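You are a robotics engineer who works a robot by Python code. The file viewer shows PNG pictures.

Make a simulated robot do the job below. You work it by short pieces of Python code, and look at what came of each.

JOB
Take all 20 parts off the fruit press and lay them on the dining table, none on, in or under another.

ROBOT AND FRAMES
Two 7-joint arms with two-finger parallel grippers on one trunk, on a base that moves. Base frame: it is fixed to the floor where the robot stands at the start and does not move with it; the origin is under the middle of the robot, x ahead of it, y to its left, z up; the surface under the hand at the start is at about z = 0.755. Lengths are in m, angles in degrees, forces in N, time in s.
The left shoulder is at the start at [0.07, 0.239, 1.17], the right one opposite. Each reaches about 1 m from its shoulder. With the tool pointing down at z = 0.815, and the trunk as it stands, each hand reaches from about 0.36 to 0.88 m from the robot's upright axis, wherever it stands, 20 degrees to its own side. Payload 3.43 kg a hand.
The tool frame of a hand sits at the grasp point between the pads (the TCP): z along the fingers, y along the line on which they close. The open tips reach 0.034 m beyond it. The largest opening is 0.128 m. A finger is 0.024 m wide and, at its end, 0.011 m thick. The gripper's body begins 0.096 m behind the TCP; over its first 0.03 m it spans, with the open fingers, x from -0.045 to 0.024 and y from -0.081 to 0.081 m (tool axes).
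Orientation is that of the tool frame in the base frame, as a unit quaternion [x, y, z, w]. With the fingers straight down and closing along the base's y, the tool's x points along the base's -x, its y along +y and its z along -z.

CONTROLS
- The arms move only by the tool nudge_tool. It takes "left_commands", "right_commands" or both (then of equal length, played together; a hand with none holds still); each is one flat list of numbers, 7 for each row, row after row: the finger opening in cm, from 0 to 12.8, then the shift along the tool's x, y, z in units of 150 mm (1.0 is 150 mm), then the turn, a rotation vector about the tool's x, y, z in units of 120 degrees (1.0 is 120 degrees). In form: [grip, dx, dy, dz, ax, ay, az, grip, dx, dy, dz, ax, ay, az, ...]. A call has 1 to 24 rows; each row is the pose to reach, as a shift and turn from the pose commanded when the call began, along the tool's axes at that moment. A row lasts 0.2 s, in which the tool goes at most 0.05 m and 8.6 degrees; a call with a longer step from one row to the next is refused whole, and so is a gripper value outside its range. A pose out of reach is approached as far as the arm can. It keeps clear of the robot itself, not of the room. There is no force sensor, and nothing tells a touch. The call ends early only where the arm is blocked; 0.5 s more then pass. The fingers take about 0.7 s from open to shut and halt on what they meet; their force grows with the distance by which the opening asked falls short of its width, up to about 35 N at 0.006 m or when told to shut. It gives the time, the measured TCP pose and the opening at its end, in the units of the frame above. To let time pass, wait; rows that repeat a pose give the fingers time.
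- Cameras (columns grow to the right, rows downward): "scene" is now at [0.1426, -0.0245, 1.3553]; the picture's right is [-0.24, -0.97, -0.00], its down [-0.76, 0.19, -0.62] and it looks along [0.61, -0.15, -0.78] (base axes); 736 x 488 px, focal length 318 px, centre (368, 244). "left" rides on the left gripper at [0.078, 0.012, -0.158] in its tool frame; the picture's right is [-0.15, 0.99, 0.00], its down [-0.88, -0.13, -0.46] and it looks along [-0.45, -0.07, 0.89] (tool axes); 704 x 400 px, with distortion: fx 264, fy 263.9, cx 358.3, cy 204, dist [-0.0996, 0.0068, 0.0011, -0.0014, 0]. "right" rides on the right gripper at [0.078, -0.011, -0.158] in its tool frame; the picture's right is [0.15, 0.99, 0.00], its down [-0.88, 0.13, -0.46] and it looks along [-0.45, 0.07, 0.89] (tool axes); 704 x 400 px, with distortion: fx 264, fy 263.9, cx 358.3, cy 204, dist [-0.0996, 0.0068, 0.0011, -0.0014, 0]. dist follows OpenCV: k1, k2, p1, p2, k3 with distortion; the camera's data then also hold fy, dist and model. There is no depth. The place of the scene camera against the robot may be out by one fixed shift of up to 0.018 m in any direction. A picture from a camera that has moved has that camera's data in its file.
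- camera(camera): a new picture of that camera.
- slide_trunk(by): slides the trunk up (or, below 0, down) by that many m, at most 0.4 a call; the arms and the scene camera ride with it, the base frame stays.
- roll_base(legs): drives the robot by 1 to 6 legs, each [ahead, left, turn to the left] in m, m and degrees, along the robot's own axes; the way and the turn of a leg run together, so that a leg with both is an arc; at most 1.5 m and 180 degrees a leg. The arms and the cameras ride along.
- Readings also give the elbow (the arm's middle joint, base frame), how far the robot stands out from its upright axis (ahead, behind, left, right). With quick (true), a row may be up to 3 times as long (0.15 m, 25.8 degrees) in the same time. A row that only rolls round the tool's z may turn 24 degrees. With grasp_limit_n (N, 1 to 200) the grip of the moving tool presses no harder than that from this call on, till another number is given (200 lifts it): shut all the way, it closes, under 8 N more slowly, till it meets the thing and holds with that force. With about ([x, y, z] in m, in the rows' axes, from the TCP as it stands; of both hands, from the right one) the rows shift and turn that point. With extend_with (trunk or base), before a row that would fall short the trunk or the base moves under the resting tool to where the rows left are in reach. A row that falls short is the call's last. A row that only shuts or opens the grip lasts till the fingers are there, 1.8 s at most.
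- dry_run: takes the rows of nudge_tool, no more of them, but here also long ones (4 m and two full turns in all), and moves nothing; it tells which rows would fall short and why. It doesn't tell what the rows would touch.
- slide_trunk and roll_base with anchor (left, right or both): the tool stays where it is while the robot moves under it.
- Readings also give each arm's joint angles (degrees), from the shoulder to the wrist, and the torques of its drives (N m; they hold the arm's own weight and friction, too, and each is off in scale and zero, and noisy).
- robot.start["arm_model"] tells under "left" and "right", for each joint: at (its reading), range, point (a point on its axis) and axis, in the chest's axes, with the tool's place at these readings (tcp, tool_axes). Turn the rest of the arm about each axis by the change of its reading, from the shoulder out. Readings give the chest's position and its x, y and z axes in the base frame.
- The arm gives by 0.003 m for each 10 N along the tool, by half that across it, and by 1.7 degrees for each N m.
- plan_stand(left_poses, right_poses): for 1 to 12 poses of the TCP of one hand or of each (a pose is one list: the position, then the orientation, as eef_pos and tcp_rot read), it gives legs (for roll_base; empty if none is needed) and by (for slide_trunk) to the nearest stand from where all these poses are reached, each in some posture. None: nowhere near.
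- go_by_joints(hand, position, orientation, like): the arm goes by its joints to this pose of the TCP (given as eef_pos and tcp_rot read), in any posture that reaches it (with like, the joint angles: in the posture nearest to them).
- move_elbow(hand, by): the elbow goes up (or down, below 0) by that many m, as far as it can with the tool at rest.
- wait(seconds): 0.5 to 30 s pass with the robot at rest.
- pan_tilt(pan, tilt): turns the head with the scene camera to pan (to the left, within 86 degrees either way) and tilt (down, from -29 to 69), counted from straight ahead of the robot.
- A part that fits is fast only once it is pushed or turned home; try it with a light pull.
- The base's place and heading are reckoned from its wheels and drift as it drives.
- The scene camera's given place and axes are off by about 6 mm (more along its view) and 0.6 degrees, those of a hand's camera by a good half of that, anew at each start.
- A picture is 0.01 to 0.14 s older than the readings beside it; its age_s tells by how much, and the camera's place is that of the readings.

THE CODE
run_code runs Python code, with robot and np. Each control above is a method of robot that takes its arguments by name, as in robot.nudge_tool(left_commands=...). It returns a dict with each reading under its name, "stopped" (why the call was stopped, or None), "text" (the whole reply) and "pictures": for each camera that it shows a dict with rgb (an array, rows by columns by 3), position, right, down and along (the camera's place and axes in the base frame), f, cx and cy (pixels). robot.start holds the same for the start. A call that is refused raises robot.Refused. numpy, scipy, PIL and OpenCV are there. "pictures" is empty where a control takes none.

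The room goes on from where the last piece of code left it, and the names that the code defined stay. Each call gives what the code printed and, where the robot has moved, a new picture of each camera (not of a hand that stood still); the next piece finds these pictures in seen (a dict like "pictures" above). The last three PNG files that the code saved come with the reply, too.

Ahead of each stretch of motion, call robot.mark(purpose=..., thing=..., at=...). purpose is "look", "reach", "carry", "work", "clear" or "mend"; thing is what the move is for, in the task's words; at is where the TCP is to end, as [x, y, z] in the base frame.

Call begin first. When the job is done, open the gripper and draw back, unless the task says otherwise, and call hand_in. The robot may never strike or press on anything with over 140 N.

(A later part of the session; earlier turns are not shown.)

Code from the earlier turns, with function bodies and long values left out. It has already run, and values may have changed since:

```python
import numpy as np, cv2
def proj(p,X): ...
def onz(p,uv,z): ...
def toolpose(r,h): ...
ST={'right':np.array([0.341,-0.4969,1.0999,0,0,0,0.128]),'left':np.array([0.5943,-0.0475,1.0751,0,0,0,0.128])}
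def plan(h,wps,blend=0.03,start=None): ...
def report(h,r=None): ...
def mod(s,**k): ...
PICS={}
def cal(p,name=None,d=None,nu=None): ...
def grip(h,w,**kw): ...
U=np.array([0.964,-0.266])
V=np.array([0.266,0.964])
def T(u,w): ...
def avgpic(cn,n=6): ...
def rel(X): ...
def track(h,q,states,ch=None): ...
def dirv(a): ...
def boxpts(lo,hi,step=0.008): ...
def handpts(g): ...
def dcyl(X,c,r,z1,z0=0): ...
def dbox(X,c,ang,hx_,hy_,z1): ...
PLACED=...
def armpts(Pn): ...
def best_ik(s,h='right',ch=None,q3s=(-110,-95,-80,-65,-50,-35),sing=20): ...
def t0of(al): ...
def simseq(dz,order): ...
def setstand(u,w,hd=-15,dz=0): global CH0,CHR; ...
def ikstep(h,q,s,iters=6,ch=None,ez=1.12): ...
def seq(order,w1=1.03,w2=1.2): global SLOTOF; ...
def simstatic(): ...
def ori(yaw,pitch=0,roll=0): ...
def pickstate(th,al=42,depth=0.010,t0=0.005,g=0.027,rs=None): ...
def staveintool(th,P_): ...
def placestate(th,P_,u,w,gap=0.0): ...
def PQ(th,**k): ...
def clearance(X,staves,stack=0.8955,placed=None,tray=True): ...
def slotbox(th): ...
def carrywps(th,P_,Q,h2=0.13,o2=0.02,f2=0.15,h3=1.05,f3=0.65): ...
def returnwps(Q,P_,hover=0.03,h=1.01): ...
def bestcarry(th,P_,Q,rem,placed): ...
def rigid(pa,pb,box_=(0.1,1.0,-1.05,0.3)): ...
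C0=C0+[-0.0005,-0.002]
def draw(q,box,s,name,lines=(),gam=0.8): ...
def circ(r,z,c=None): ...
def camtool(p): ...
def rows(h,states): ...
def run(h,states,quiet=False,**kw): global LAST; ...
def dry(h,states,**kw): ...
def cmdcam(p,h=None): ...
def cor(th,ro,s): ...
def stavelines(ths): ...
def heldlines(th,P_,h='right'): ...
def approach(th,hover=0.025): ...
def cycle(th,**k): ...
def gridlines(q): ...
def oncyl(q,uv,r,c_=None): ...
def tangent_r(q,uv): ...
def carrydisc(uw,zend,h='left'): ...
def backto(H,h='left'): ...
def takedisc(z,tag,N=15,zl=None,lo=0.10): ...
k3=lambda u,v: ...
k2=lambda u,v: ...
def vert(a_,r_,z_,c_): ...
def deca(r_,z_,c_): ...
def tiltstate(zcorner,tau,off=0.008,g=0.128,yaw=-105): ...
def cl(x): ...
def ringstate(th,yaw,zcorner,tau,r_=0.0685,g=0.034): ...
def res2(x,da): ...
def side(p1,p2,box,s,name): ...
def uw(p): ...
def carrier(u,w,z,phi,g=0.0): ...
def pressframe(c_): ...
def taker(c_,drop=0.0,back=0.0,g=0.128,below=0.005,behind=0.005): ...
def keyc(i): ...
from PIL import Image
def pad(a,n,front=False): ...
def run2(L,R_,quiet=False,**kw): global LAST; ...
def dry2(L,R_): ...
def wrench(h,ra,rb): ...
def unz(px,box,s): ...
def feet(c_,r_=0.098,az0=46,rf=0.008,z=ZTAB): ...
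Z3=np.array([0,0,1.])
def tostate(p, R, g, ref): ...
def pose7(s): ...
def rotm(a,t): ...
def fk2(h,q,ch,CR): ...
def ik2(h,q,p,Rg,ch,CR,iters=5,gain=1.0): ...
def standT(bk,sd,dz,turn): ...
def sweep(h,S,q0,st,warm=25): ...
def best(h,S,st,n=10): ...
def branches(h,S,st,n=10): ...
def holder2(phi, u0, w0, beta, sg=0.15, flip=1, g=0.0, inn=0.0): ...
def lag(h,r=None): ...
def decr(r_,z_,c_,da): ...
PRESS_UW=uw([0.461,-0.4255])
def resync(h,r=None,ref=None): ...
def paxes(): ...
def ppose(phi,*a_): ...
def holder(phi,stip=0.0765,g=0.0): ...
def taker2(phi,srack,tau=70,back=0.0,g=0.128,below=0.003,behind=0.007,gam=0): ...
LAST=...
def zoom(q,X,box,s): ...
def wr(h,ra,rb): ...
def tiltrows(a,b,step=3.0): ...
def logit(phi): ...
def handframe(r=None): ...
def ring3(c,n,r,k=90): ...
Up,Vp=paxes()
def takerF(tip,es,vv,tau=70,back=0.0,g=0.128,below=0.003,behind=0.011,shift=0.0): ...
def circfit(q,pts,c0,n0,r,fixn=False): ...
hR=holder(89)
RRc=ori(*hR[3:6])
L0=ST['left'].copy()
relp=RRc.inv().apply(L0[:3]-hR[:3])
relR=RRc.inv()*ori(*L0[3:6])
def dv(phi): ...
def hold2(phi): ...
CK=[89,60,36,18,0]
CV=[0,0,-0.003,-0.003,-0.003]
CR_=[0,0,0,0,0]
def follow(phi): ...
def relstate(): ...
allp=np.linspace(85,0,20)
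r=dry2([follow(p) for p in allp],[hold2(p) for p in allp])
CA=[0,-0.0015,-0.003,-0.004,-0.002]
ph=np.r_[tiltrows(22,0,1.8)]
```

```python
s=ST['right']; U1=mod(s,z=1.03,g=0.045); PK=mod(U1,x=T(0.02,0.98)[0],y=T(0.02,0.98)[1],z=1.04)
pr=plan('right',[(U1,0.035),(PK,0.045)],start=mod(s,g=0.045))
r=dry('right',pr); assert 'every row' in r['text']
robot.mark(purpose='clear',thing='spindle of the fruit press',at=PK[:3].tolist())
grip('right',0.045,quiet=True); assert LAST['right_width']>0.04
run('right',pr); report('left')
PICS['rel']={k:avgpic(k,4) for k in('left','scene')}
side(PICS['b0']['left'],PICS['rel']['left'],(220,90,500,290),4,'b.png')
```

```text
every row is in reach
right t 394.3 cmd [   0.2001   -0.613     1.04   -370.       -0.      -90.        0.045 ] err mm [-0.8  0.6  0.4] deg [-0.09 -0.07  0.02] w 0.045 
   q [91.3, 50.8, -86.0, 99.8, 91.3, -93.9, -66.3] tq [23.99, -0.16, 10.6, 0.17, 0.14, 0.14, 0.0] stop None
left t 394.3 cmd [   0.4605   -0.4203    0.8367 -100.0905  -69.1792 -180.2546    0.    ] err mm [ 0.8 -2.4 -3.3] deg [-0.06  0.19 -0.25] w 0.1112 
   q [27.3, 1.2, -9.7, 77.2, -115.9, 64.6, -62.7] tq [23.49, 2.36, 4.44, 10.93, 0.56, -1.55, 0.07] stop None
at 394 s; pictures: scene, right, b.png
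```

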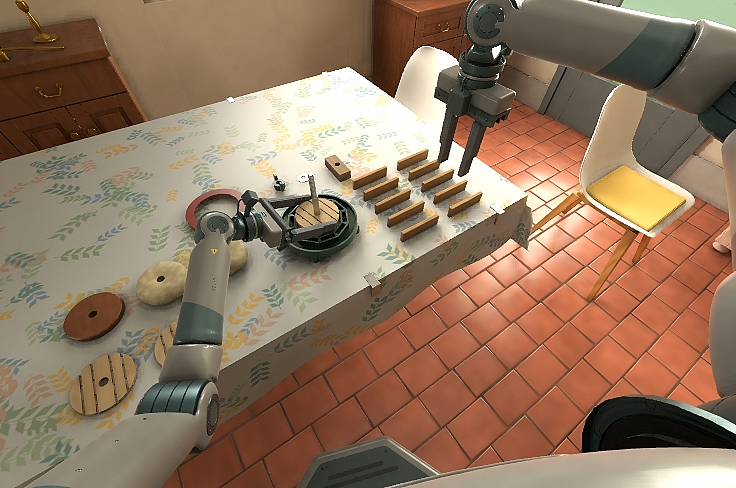

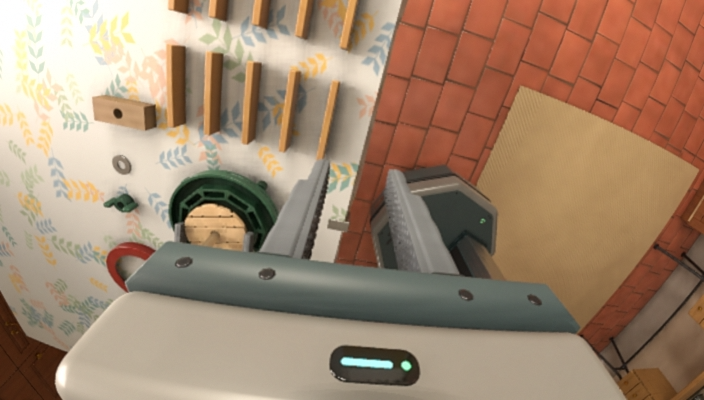

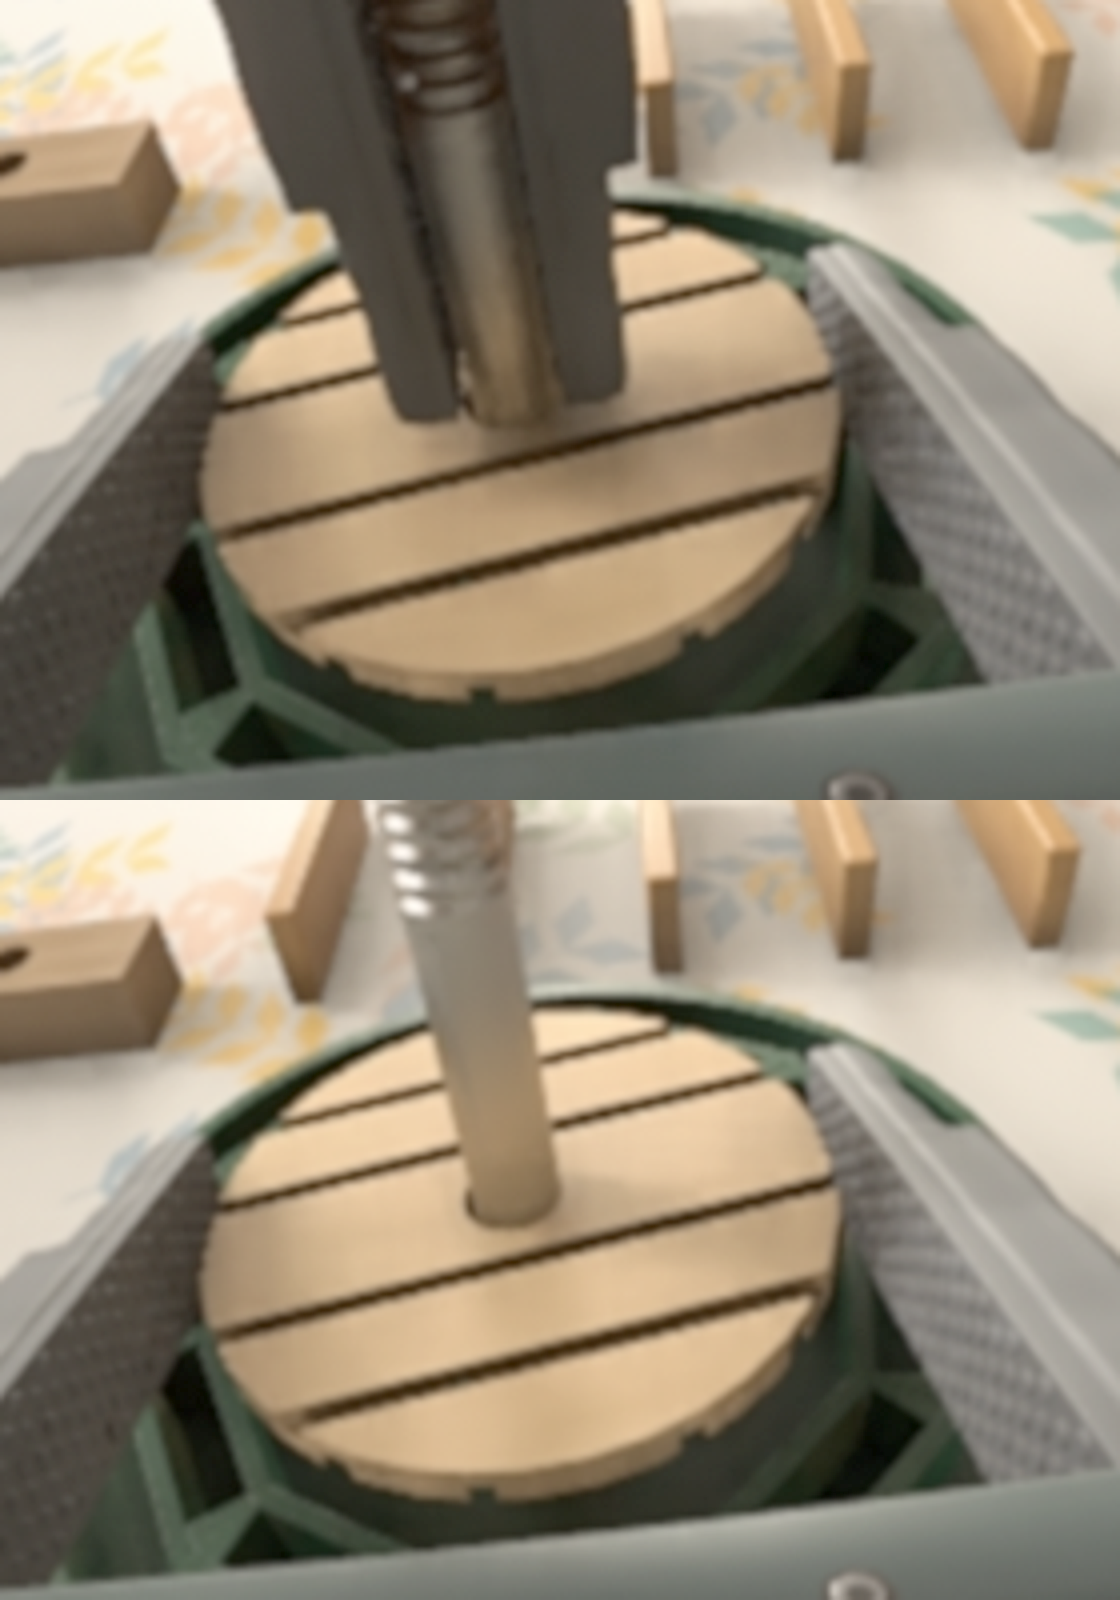

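```python
s=ST['left']; d_=-0.0008*Up
A=s.copy(); A[:3]+=d_+[0,0,0.01]; B_=s.copy(); B_[:3]+=d_+[0,0,0.160]
pl=plan('left',[(A,0.008),(B_,0.016)])
r=dry('left',pl); assert 'every row' in r['text']
robot.mark(purpose='carry',thing='bottom rack',at=B_[:3].tolist())
run('left',pl,grasp_limit_n=30)
PICS['up']={k:avgpic(k,4) for k in('left','scene')}
side(PICS['rel']['left'],PICS['up']['left'],(220,90,500,290),4,'b.png')
```

```text
every row is in reach
left t 397.0 cmd [   0.4598   -0.4202    0.9967 -100.0905  -69.1792 -180.2546    0.    ] err mm [ 2.2 -1.5 -3.8] deg [-0.14 -0.   -0.11] w 0.111 
   q [34.8, 2.8, -10.9, 93.5, -120.8, 75.0, -40.5] tq [23.17, 2.46, 2.46, 10.52, 0.69, -0.92, 0.12] stop None
at 397 s; pictures: scene, left, b.png
```

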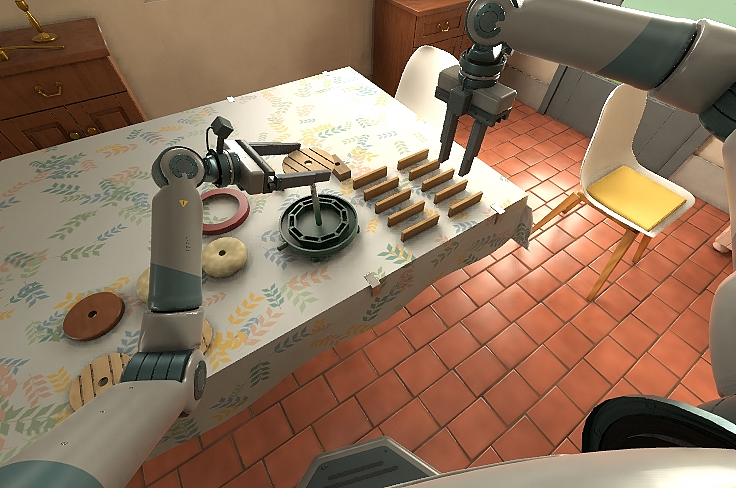

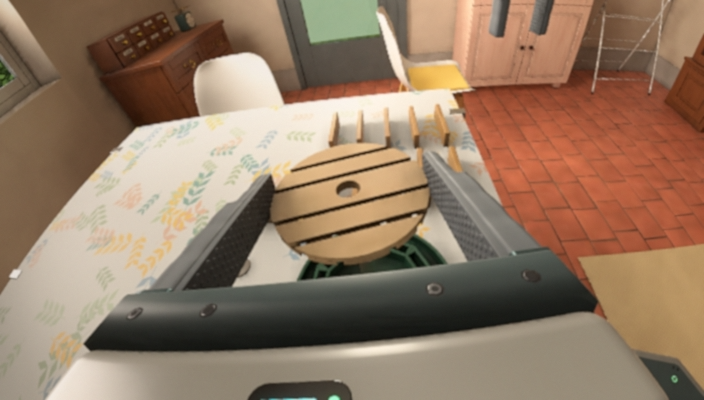

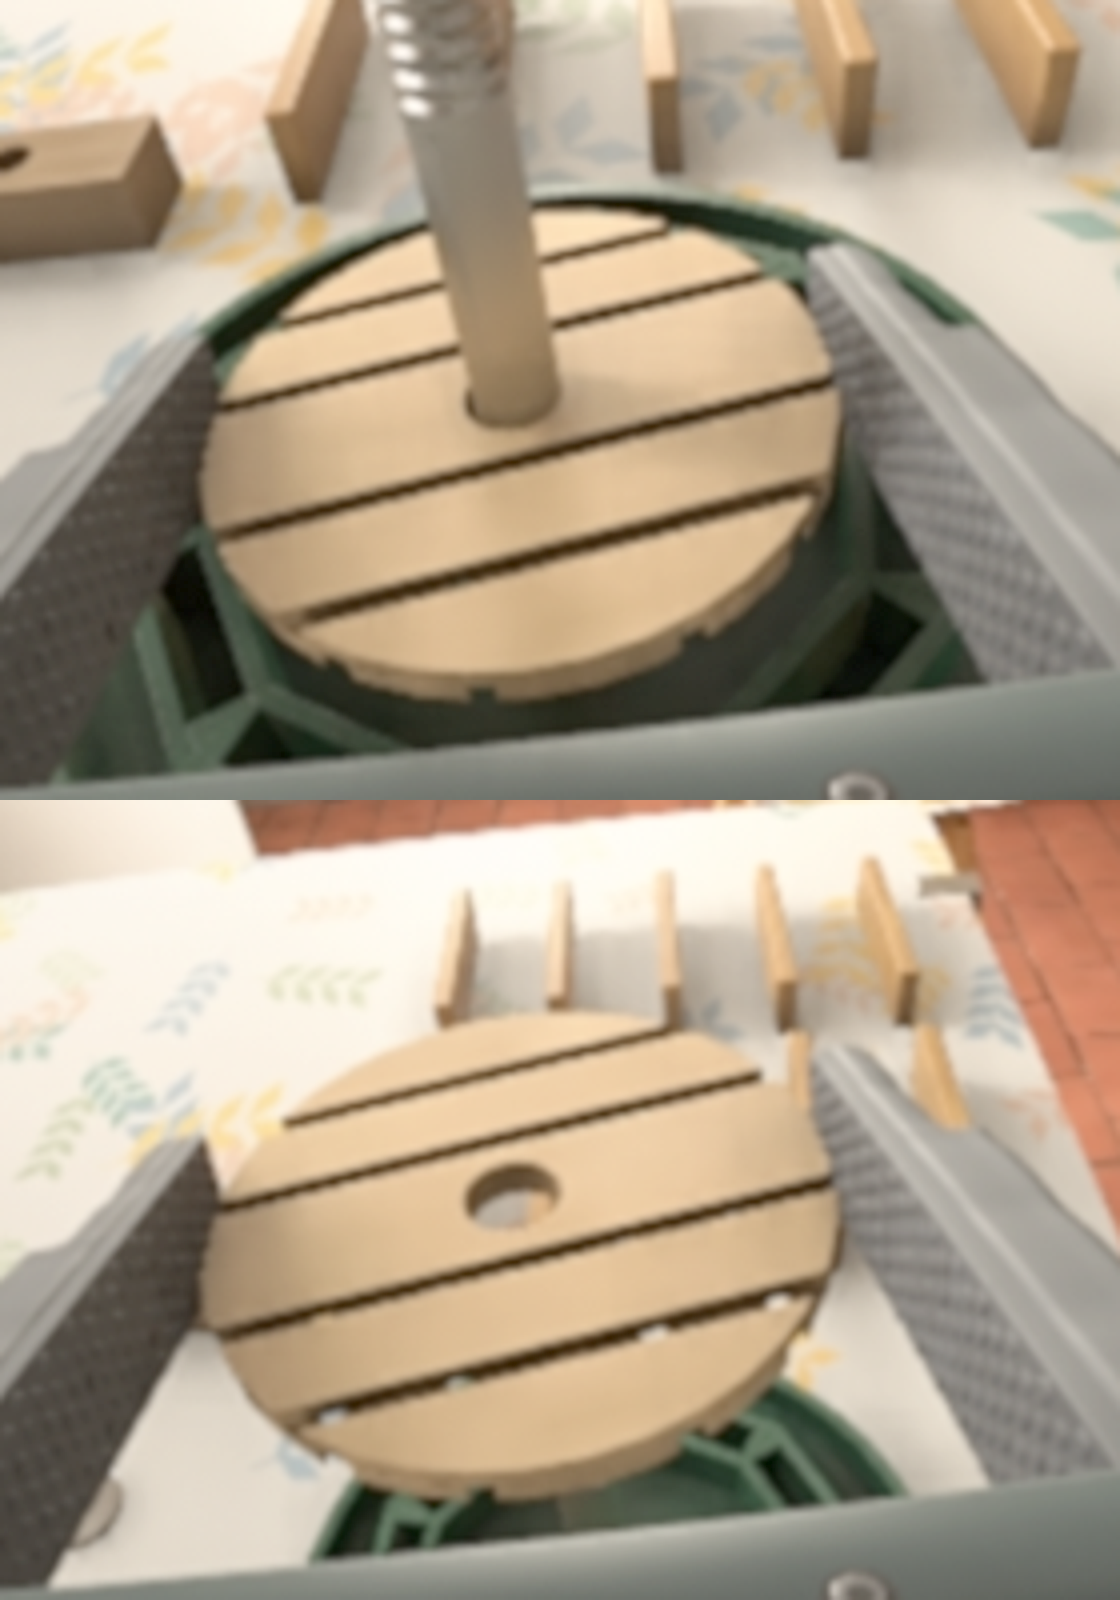

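```python
s=ST['left']; Rl=ori(*s[3:6]); offc=Rl.apply([-0.004,0,0.022])
xy=T(0.095,0.56)-offc[:2]; Q=mod(s,x=xy[0],y=xy[1],z=0.782)
w1=s+0.42*(Q-s); w1[2]=s[2]-0.003
w2=s+0.96*(Q-s); w2[2]=0.875
pb=plan('left',[(w1,0.04),(w2,0.04),(mod(Q,dz=0.012),0.025),(Q,0.004)])
CX,CY=0.4553,-0.4382
rackp=np.r_[ring3(np.zeros(3),Z3,0.057,24),ring3(np.array([0,0,-0.008]),Z3,0.057,24)]
ch=np.array(LAST['chest position']); CR0=np.array(LAST['chest axes']).T; qq=np.array(LAST['left_joint angles'])
spout=np.r_[np.array([CX,CY])+0.12*dirv(83.5)[:2],0.786]
for x in pb:
    qq,ep,mg,Pn=ik2('left',qq,x[:3],ori(*x[3:6]).as_matrix(),ch,CR0,5,0.2)
    H_=Rl.apply(handpts(0.112))+x[:3]; K_=rackp+x[:3]+offc
    print(np.round(uw(x),3),round(x[2],3),clearance(H_,[],stack=None),clearance(K_,[],stack=None),'spout',round(np.linalg.norm(np.r_[H_,K_]-spout,axis=1).min()*1000),round(mg),'elb',np.round(np.r_[uw(Pn[3]),Pn[3][2]],2),'wr',np.round(np.r_[uw(Pn[5]),Pn[5][2]],2))
H_=Rl.apply(handpts(0.128))+Q[:3]; print([round((dcyl(H_,*p[1:])).min()*1000) for p in PLACED if p[0]=='cyl'])
r=dry('left',pb)
```

```text
[0.21  0.713] 0.996 (46, 'spindle') (43, 'spindle') spout 197 27 elb [-0.05  0.34  0.9 ] wr [0.19 0.49 1.08]
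[0.189 0.681] 0.995 (44, 'spindle') (23, 'spindle') spout 190 30 elb [-0.06  0.31  0.89] wr [0.17 0.46 1.08]
[0.167 0.649] 0.989 (63, 'spindle') (31, 'spindle') spout 183 32 elb [-0.08  0.28  0.87] wr [0.15 0.43 1.07]
[0.15  0.624] 0.965 (81, 'spindle') (57, 'spindle') spout 157 33 elb [-0.11  0.26  0.86] wr [0.13 0.4  1.05]
[0.133 0.6  ] 0.936 (106, 'spindle') (86, 'spindle') spout 126 31 elb [-0.14  0.23  0.85] wr [0.11 0.38 1.02]
[0.117 0.576] 0.908 (96, 'tray') (92, 'tray') spout 102 30 elb [-0.16  0.21  0.84] wr [0.1  0.36 0.99]
[0.102 0.554] 0.88 (87, 'pl18') (76, 'tray') spout 89 30 elb [-0.19  0.18  0.83] wr [0.08 0.33 0.96]
[0.097 0.546] 0.854 (66, 'pl18') (64, 'tray') spout 78 32 elb [-0.21  0.18  0.83] wr [0.08 0.33 0.94]
[0.095 0.544] 0.828 (49, 'table') (53, 'table') spout 68 35 elb [-0.22  0.17  0.83] wr [0.07 0.32 0.91]
[0.094 0.542] 0.804 (24, 'table') (29, 'table') spout 66 38 elb [-0.22  0.17  0.83] wr [0.07 0.32 0.89]
[0.093 0.541] 0.791 (12, 'table') (16, 'table') spout 65 40 elb [-0.23  0.17  0.83] wr [0.07 0.32 0.88]
[0.093 0.541] 0.787 (8, 'table') (12, 'table') spout 65 40 elb [-0.23  0.17  0.83] wr [0.07 0.32 0.87]
[0.093 0.541] 0.784 (4, 'table') (8, 'table') spout 65 40 elb [-0.23  0.17  0.83] wr [0.07 0.32 0.87]
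[0.093 0.541] 0.782 (2, 'table') (7, 'table') spout 65 40 elb [-0.23  0.17  0.83] wr [0.07 0.32 0.87]
[284, 339, 180, 127, 72, 51, 19, 34]
every row is in reach
at 397 s; pictures: scene
```

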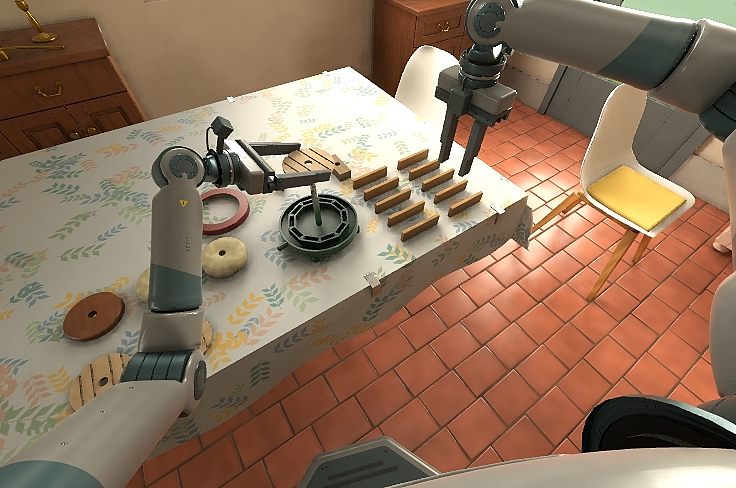

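```python
robot.mark(purpose='carry',thing='bottom rack',at=Q[:3].tolist())
run('left',pb); print(LAST['left_elbow'])
PICS['dn']={k:avgpic(k,4) for k in('left','scene')}
side(PICS['up']['left'],PICS['dn']['left'],(220,90,500,290),4,'b.png')
draw(cal(PICS['dn']['scene']),(130,230,380,380),5,'a.png',[])
```

```text
left t 400.2 cmd [   0.3875   -0.2093    0.782  -100.0905  -69.1792 -180.2546    0.    ] err mm [ 1.9 -0.1 -2.6] deg [-0.19 -0.04 -0.18] w 0.111 
   q [1.0, 12.1, 0.4, 102.4, -105.8, 70.0, -67.3] tq [9.95, 7.44, 2.89, 9.78, 1.0, -0.43, 0.01] stop None
[0.1423, 0.2084, 0.8243]
at 400 s; pictures: scene, left, b.png, a.png
```

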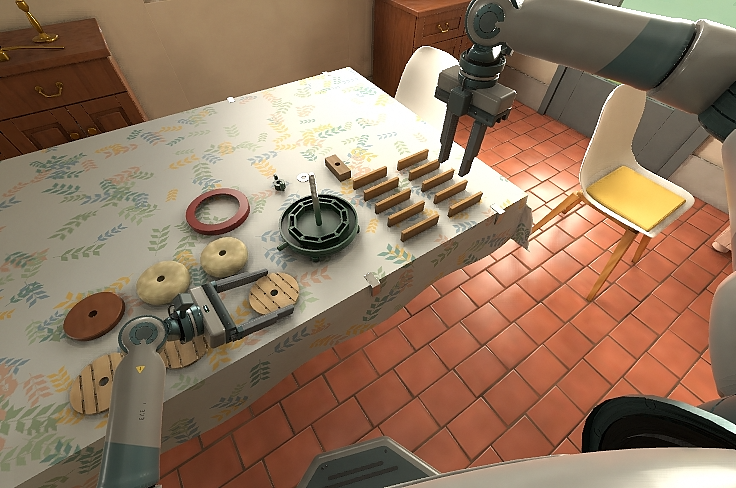

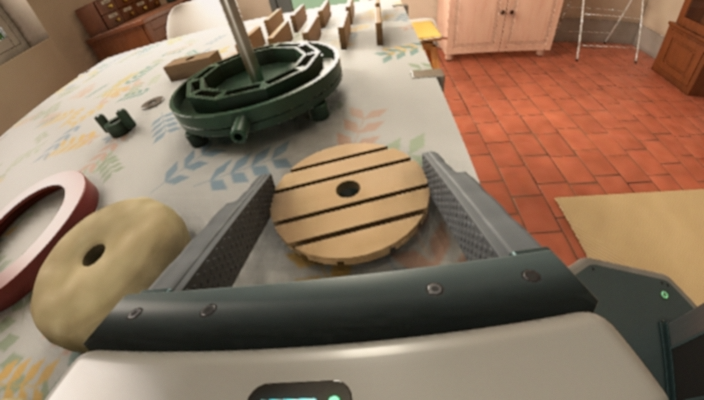

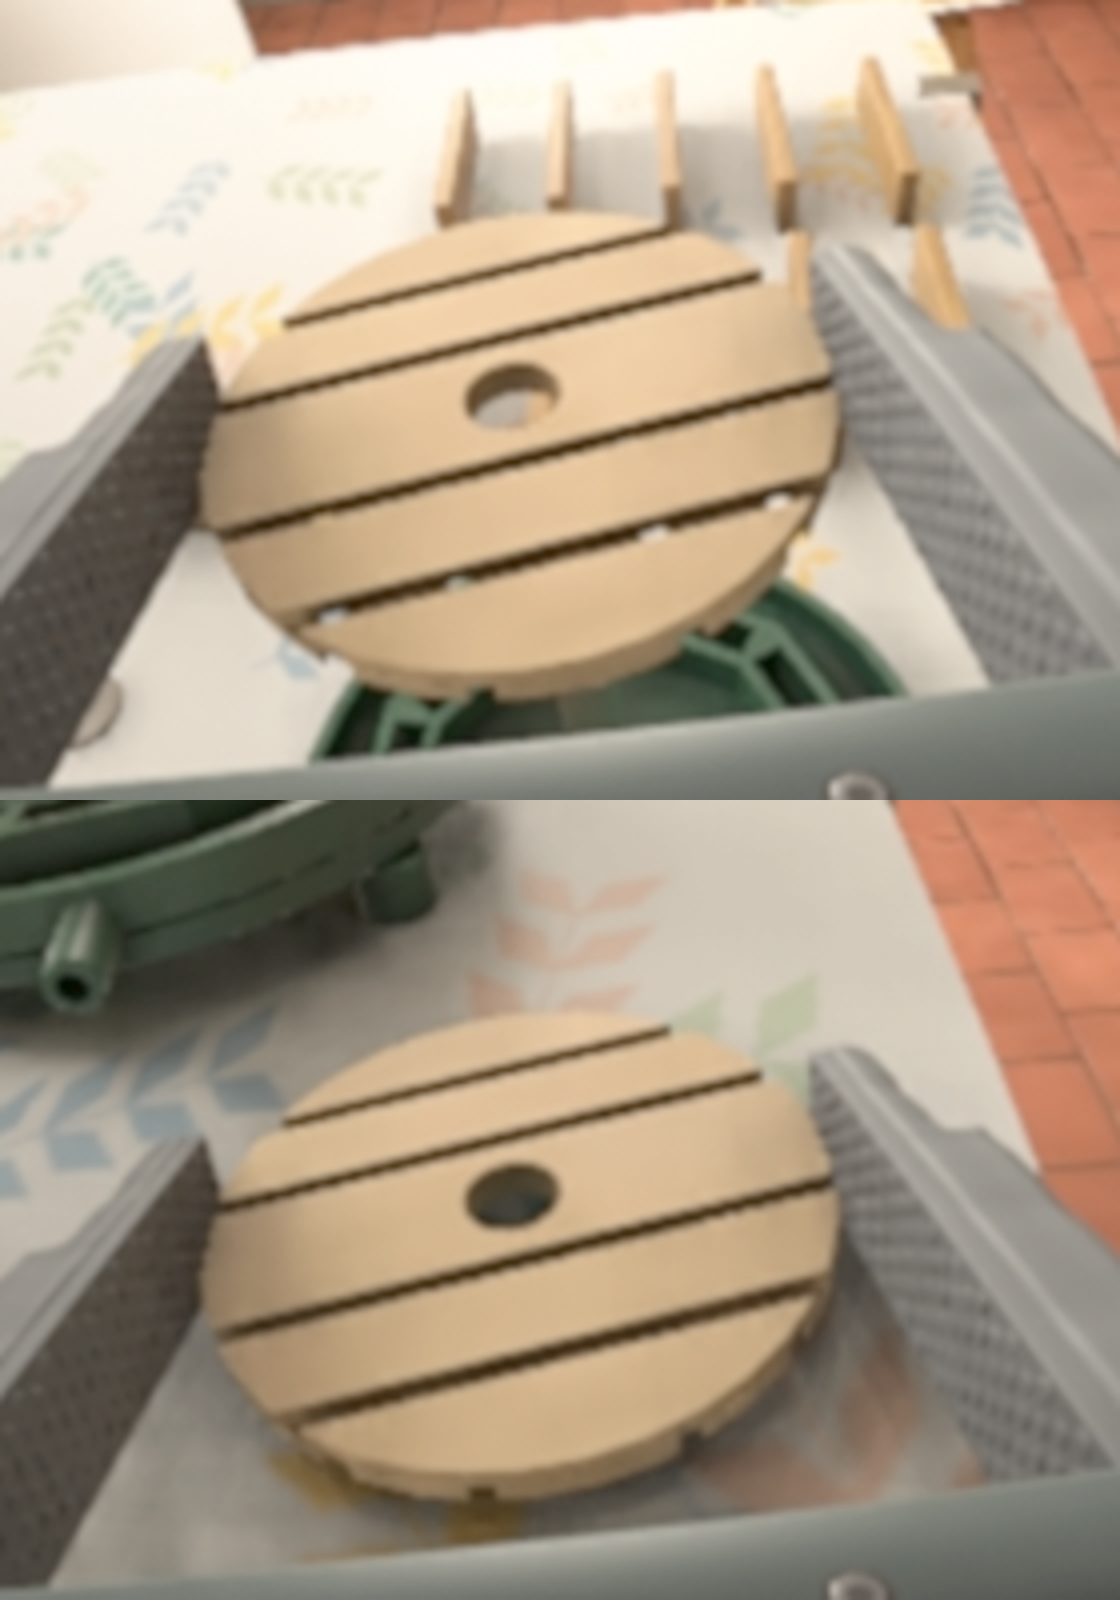

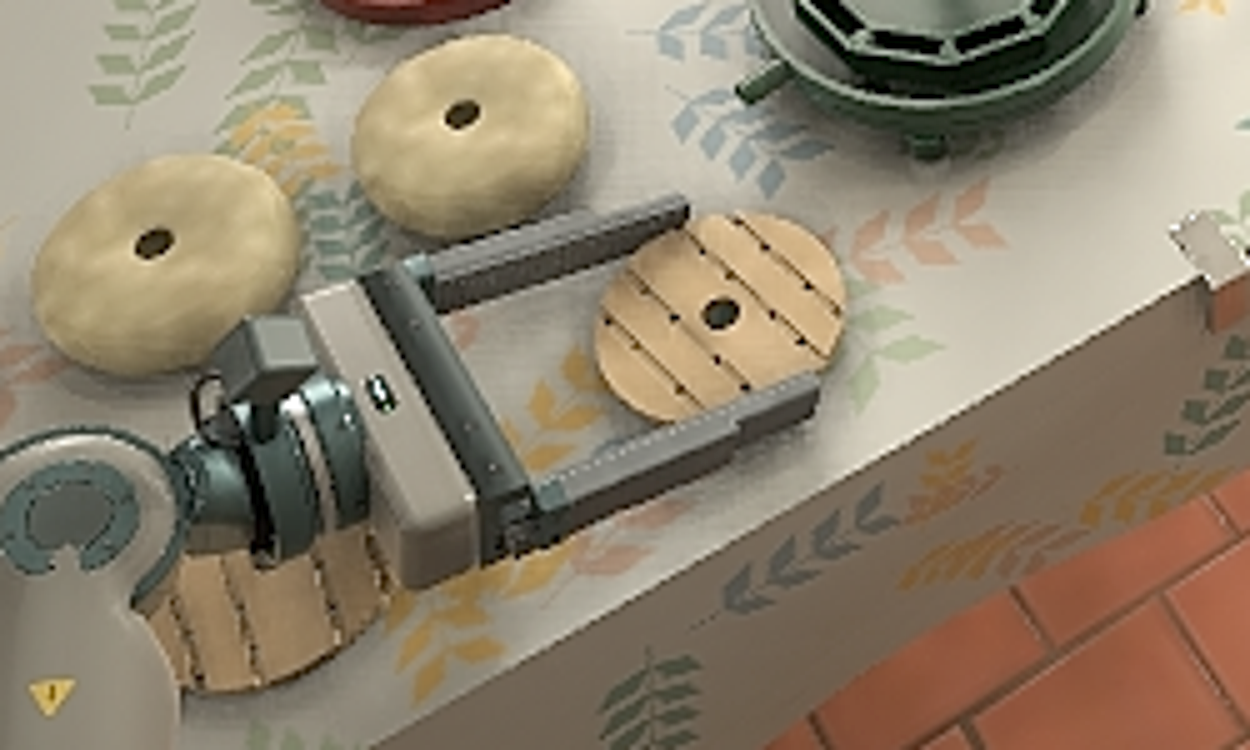

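```python
s=mod(ST['left'],g=0.128); xy=T(-0.06,0.42)
END=mod(s,x=xy[0],y=xy[1],z=1.0)
pe=plan('left',[(mod(s,dz=0.05),0.025),(END,0.045)],start=s)
r=dry('left',pe); assert 'every row' in r['text']
robot.mark(purpose='clear',thing='bottom rack',at=END[:3].tolist())
grip('left',0.128,grasp_limit_n=200); assert LAST['left_width']>0.124
run('left',pe); print(LAST['left_elbow'])
PICS['fin']={k:avgpic(k,6) for k in('left','scene','right')}
draw(cal(PICS['fin']['scene']),(40,120,540,440),3,'a.png',[])
```

```text
left hand would fall short: row 9 (row 9: joint 4 at its end (1 is at the shoulder); short by 0.017 m and 0.0 degrees; the last pose is in reach with the trunk moved by 0.05 m; with extend_with the robot looks for a place from which the rows are in reach)
Traceback (most recent call last):
  File "code123", line 5, in <module>
    r=dry('left',pe); assert 'every row' in r['text']
                             ^^^^^^^^^^^^^^^^^^^^^^^^
AssertionError
at 400 s; pictures: scene
```

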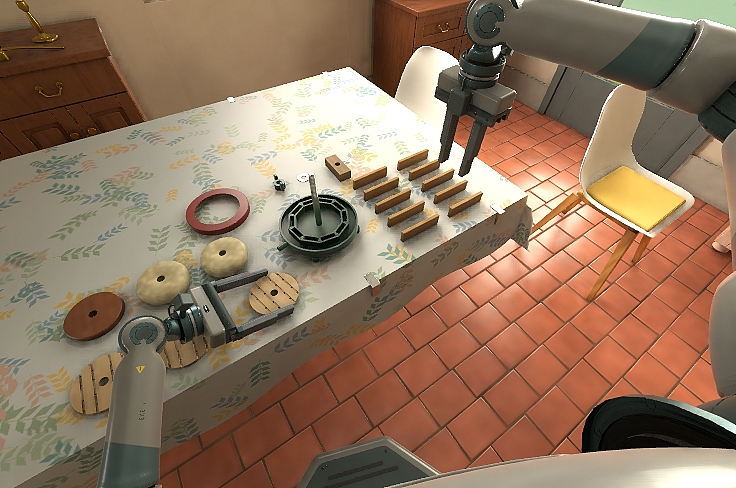

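```python
s=mod(ST['left'],g=0.128); xy=T(-0.08,0.56)
END=mod(s,x=xy[0],y=xy[1],z=0.94)
pe=plan('left',[(mod(s,dz=0.06),0.025),(END,0.045)],start=s)
r=dry('left',pe); assert 'every row' in r['text']
robot.mark(purpose='clear',thing='bottom rack',at=END[:3].tolist())
grip('left',0.128,grasp_limit_n=200); assert LAST['left_width']>0.124
run('left',pe); print(LAST['left_elbow'])
PICS['fin']={k:avgpic(k,6) for k in('left','scene','right')}
draw(cal(PICS['fin']['scene']),(40,120,540,440),3,'a.png',[])
```

```text
every row is in reach
left t 400.8 cmd [   0.3875   -0.2093    0.782  -100.0905  -69.1792 -180.2546    0.128 ] err mm [ 2.   0.3 -2.6] deg [-0.36  0.02 -0.11] w 0.1278 
   q [1.0, 12.1, 0.4, 102.4, -105.7, 70.0, -67.3] tq [10.79, 7.29, 1.71, 10.07, 1.0, -0.5, 0.13] stop None
left t 402.9 cmd [   0.2154   -0.1816    0.94   -100.0905  -69.1792 -180.2546    0.128 ] err mm [ 2.2  2.2 -2.6] deg [-0.02  0.06  0.14] w 0.1278 
   q [-10.7, 8.4, -4.3, 145.0, -121.9, 79.7, -36.0] tq [4.32, 5.02, 1.03, 9.03, 0.59, -1.04, 0.07] stop None
[0.0568, 0.2326, 0.8193]
at 403 s; pictures: scene, left, a.png
```

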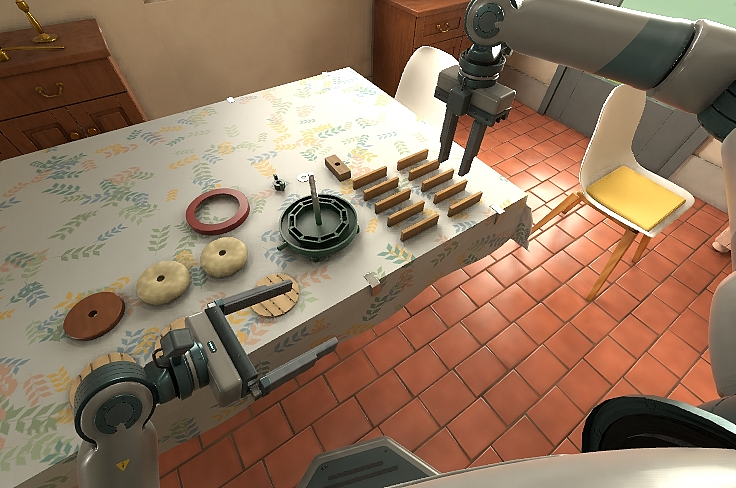

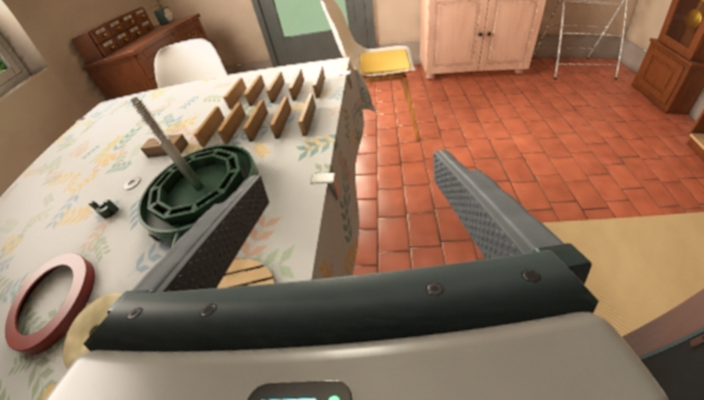

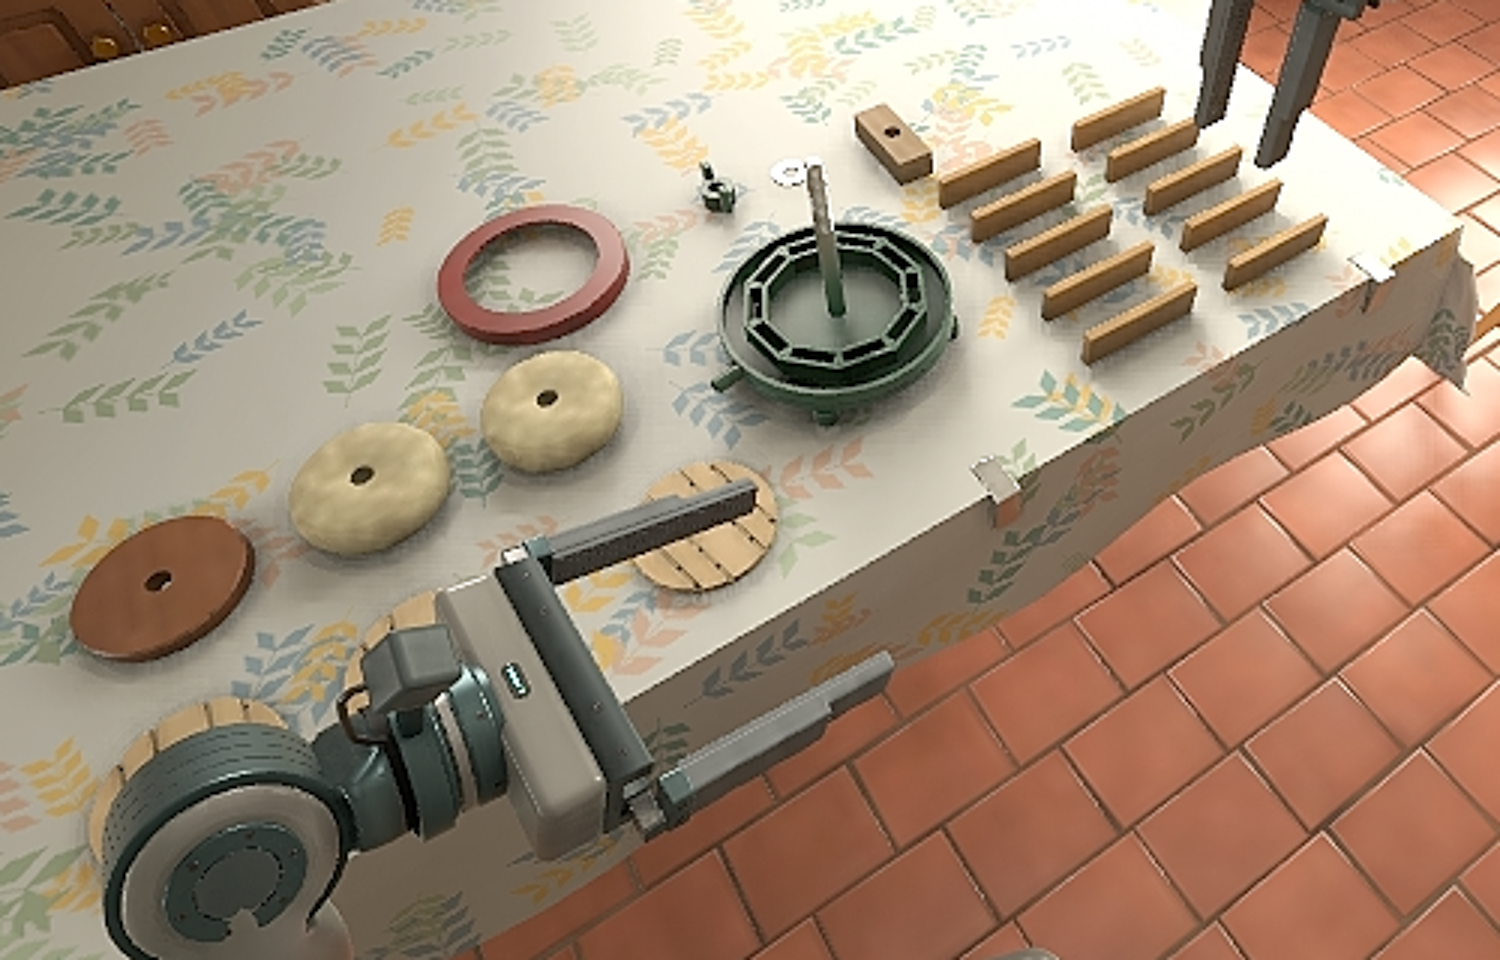

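```python
a=PICS['st2']['scene']; b=PICS['fin']['scene']
qa,qb=cal(a),cal(b)
def topview(q,z):
    us=np.linspace(0.56,-0.03,472); ws=np.linspace(0.08,1.28,960); Ug,Wg=np.meshgrid(us,ws,indexing='ij')
    X=np.c_[C0[0]+Ug.ravel()*U[0]-Wg.ravel()*V[0],C0[1]+Ug.ravel()*U[1]-Wg.ravel()*V[1],np.full(Ug.size,z)]
    uv=proj(q,X).astype(np.float32).reshape(472,960,2); return cv2.remap(q['rgb'],uv[...,0],uv[...,1],cv2.INTER_CUBIC)
Image.fromarray(np.r_[topview(qa,0.765),topview(qb,0.765)]).resize((1440,1416),Image.LANCZOS).save('a.png')
pb_=onz(qb,unz([[837,310]],(40,120,540,440),3),0.7835)[0]; pa_=onz(qa,unz([[830,281]],(40,130,540,450),3),0.7915)[0]
print('press now',uw(pb_),'before tilt',uw(pa_),'shift',uw(pb_)-uw(pa_),'-> from first place',uw(pb_)-uw(pa_)+(PRESS_UW-uw([0.4625,-0.4290])))
```

```text
press now [0.2226 0.7482] before tilt [0.2191 0.7379] shift [0.0035 0.0103] -> from first place [0.0011 0.0073]
at 403 s; pictures: a.png
```

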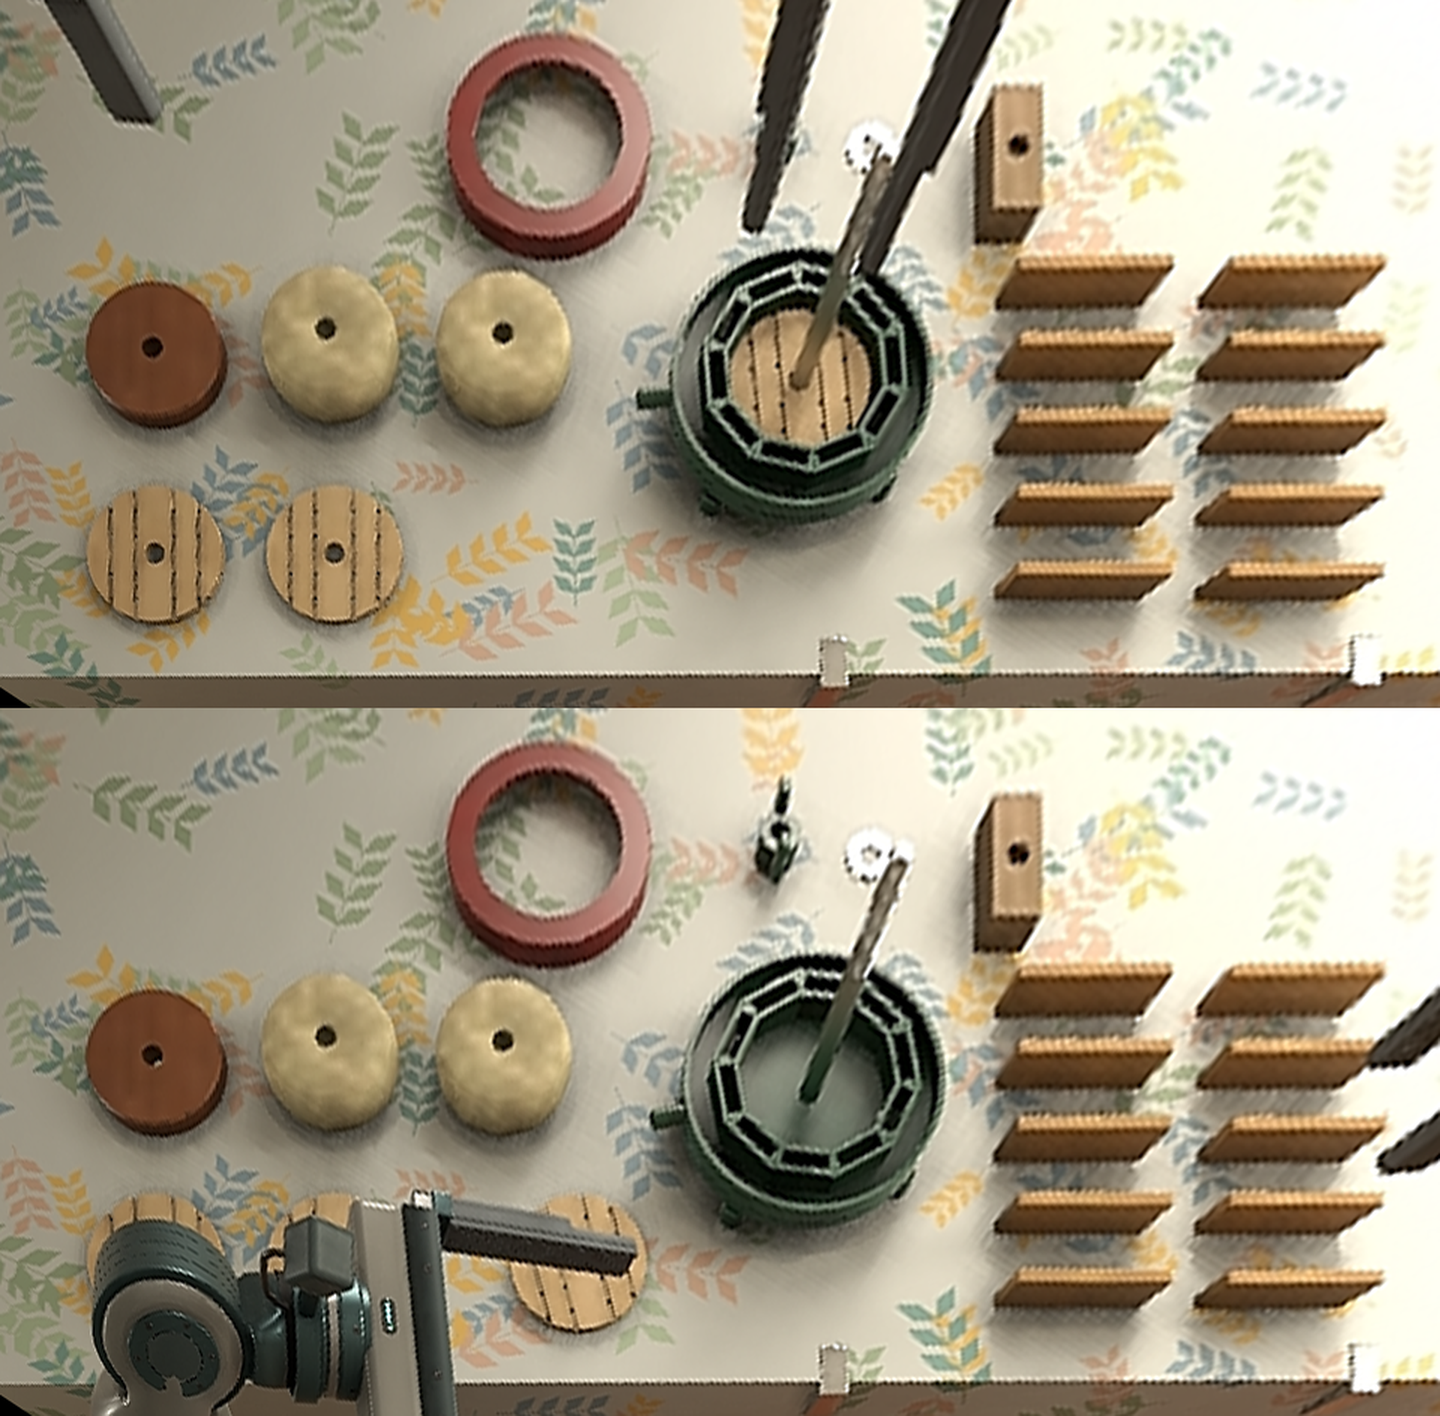

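Request:
hand_in()

```text
Handed in.
```

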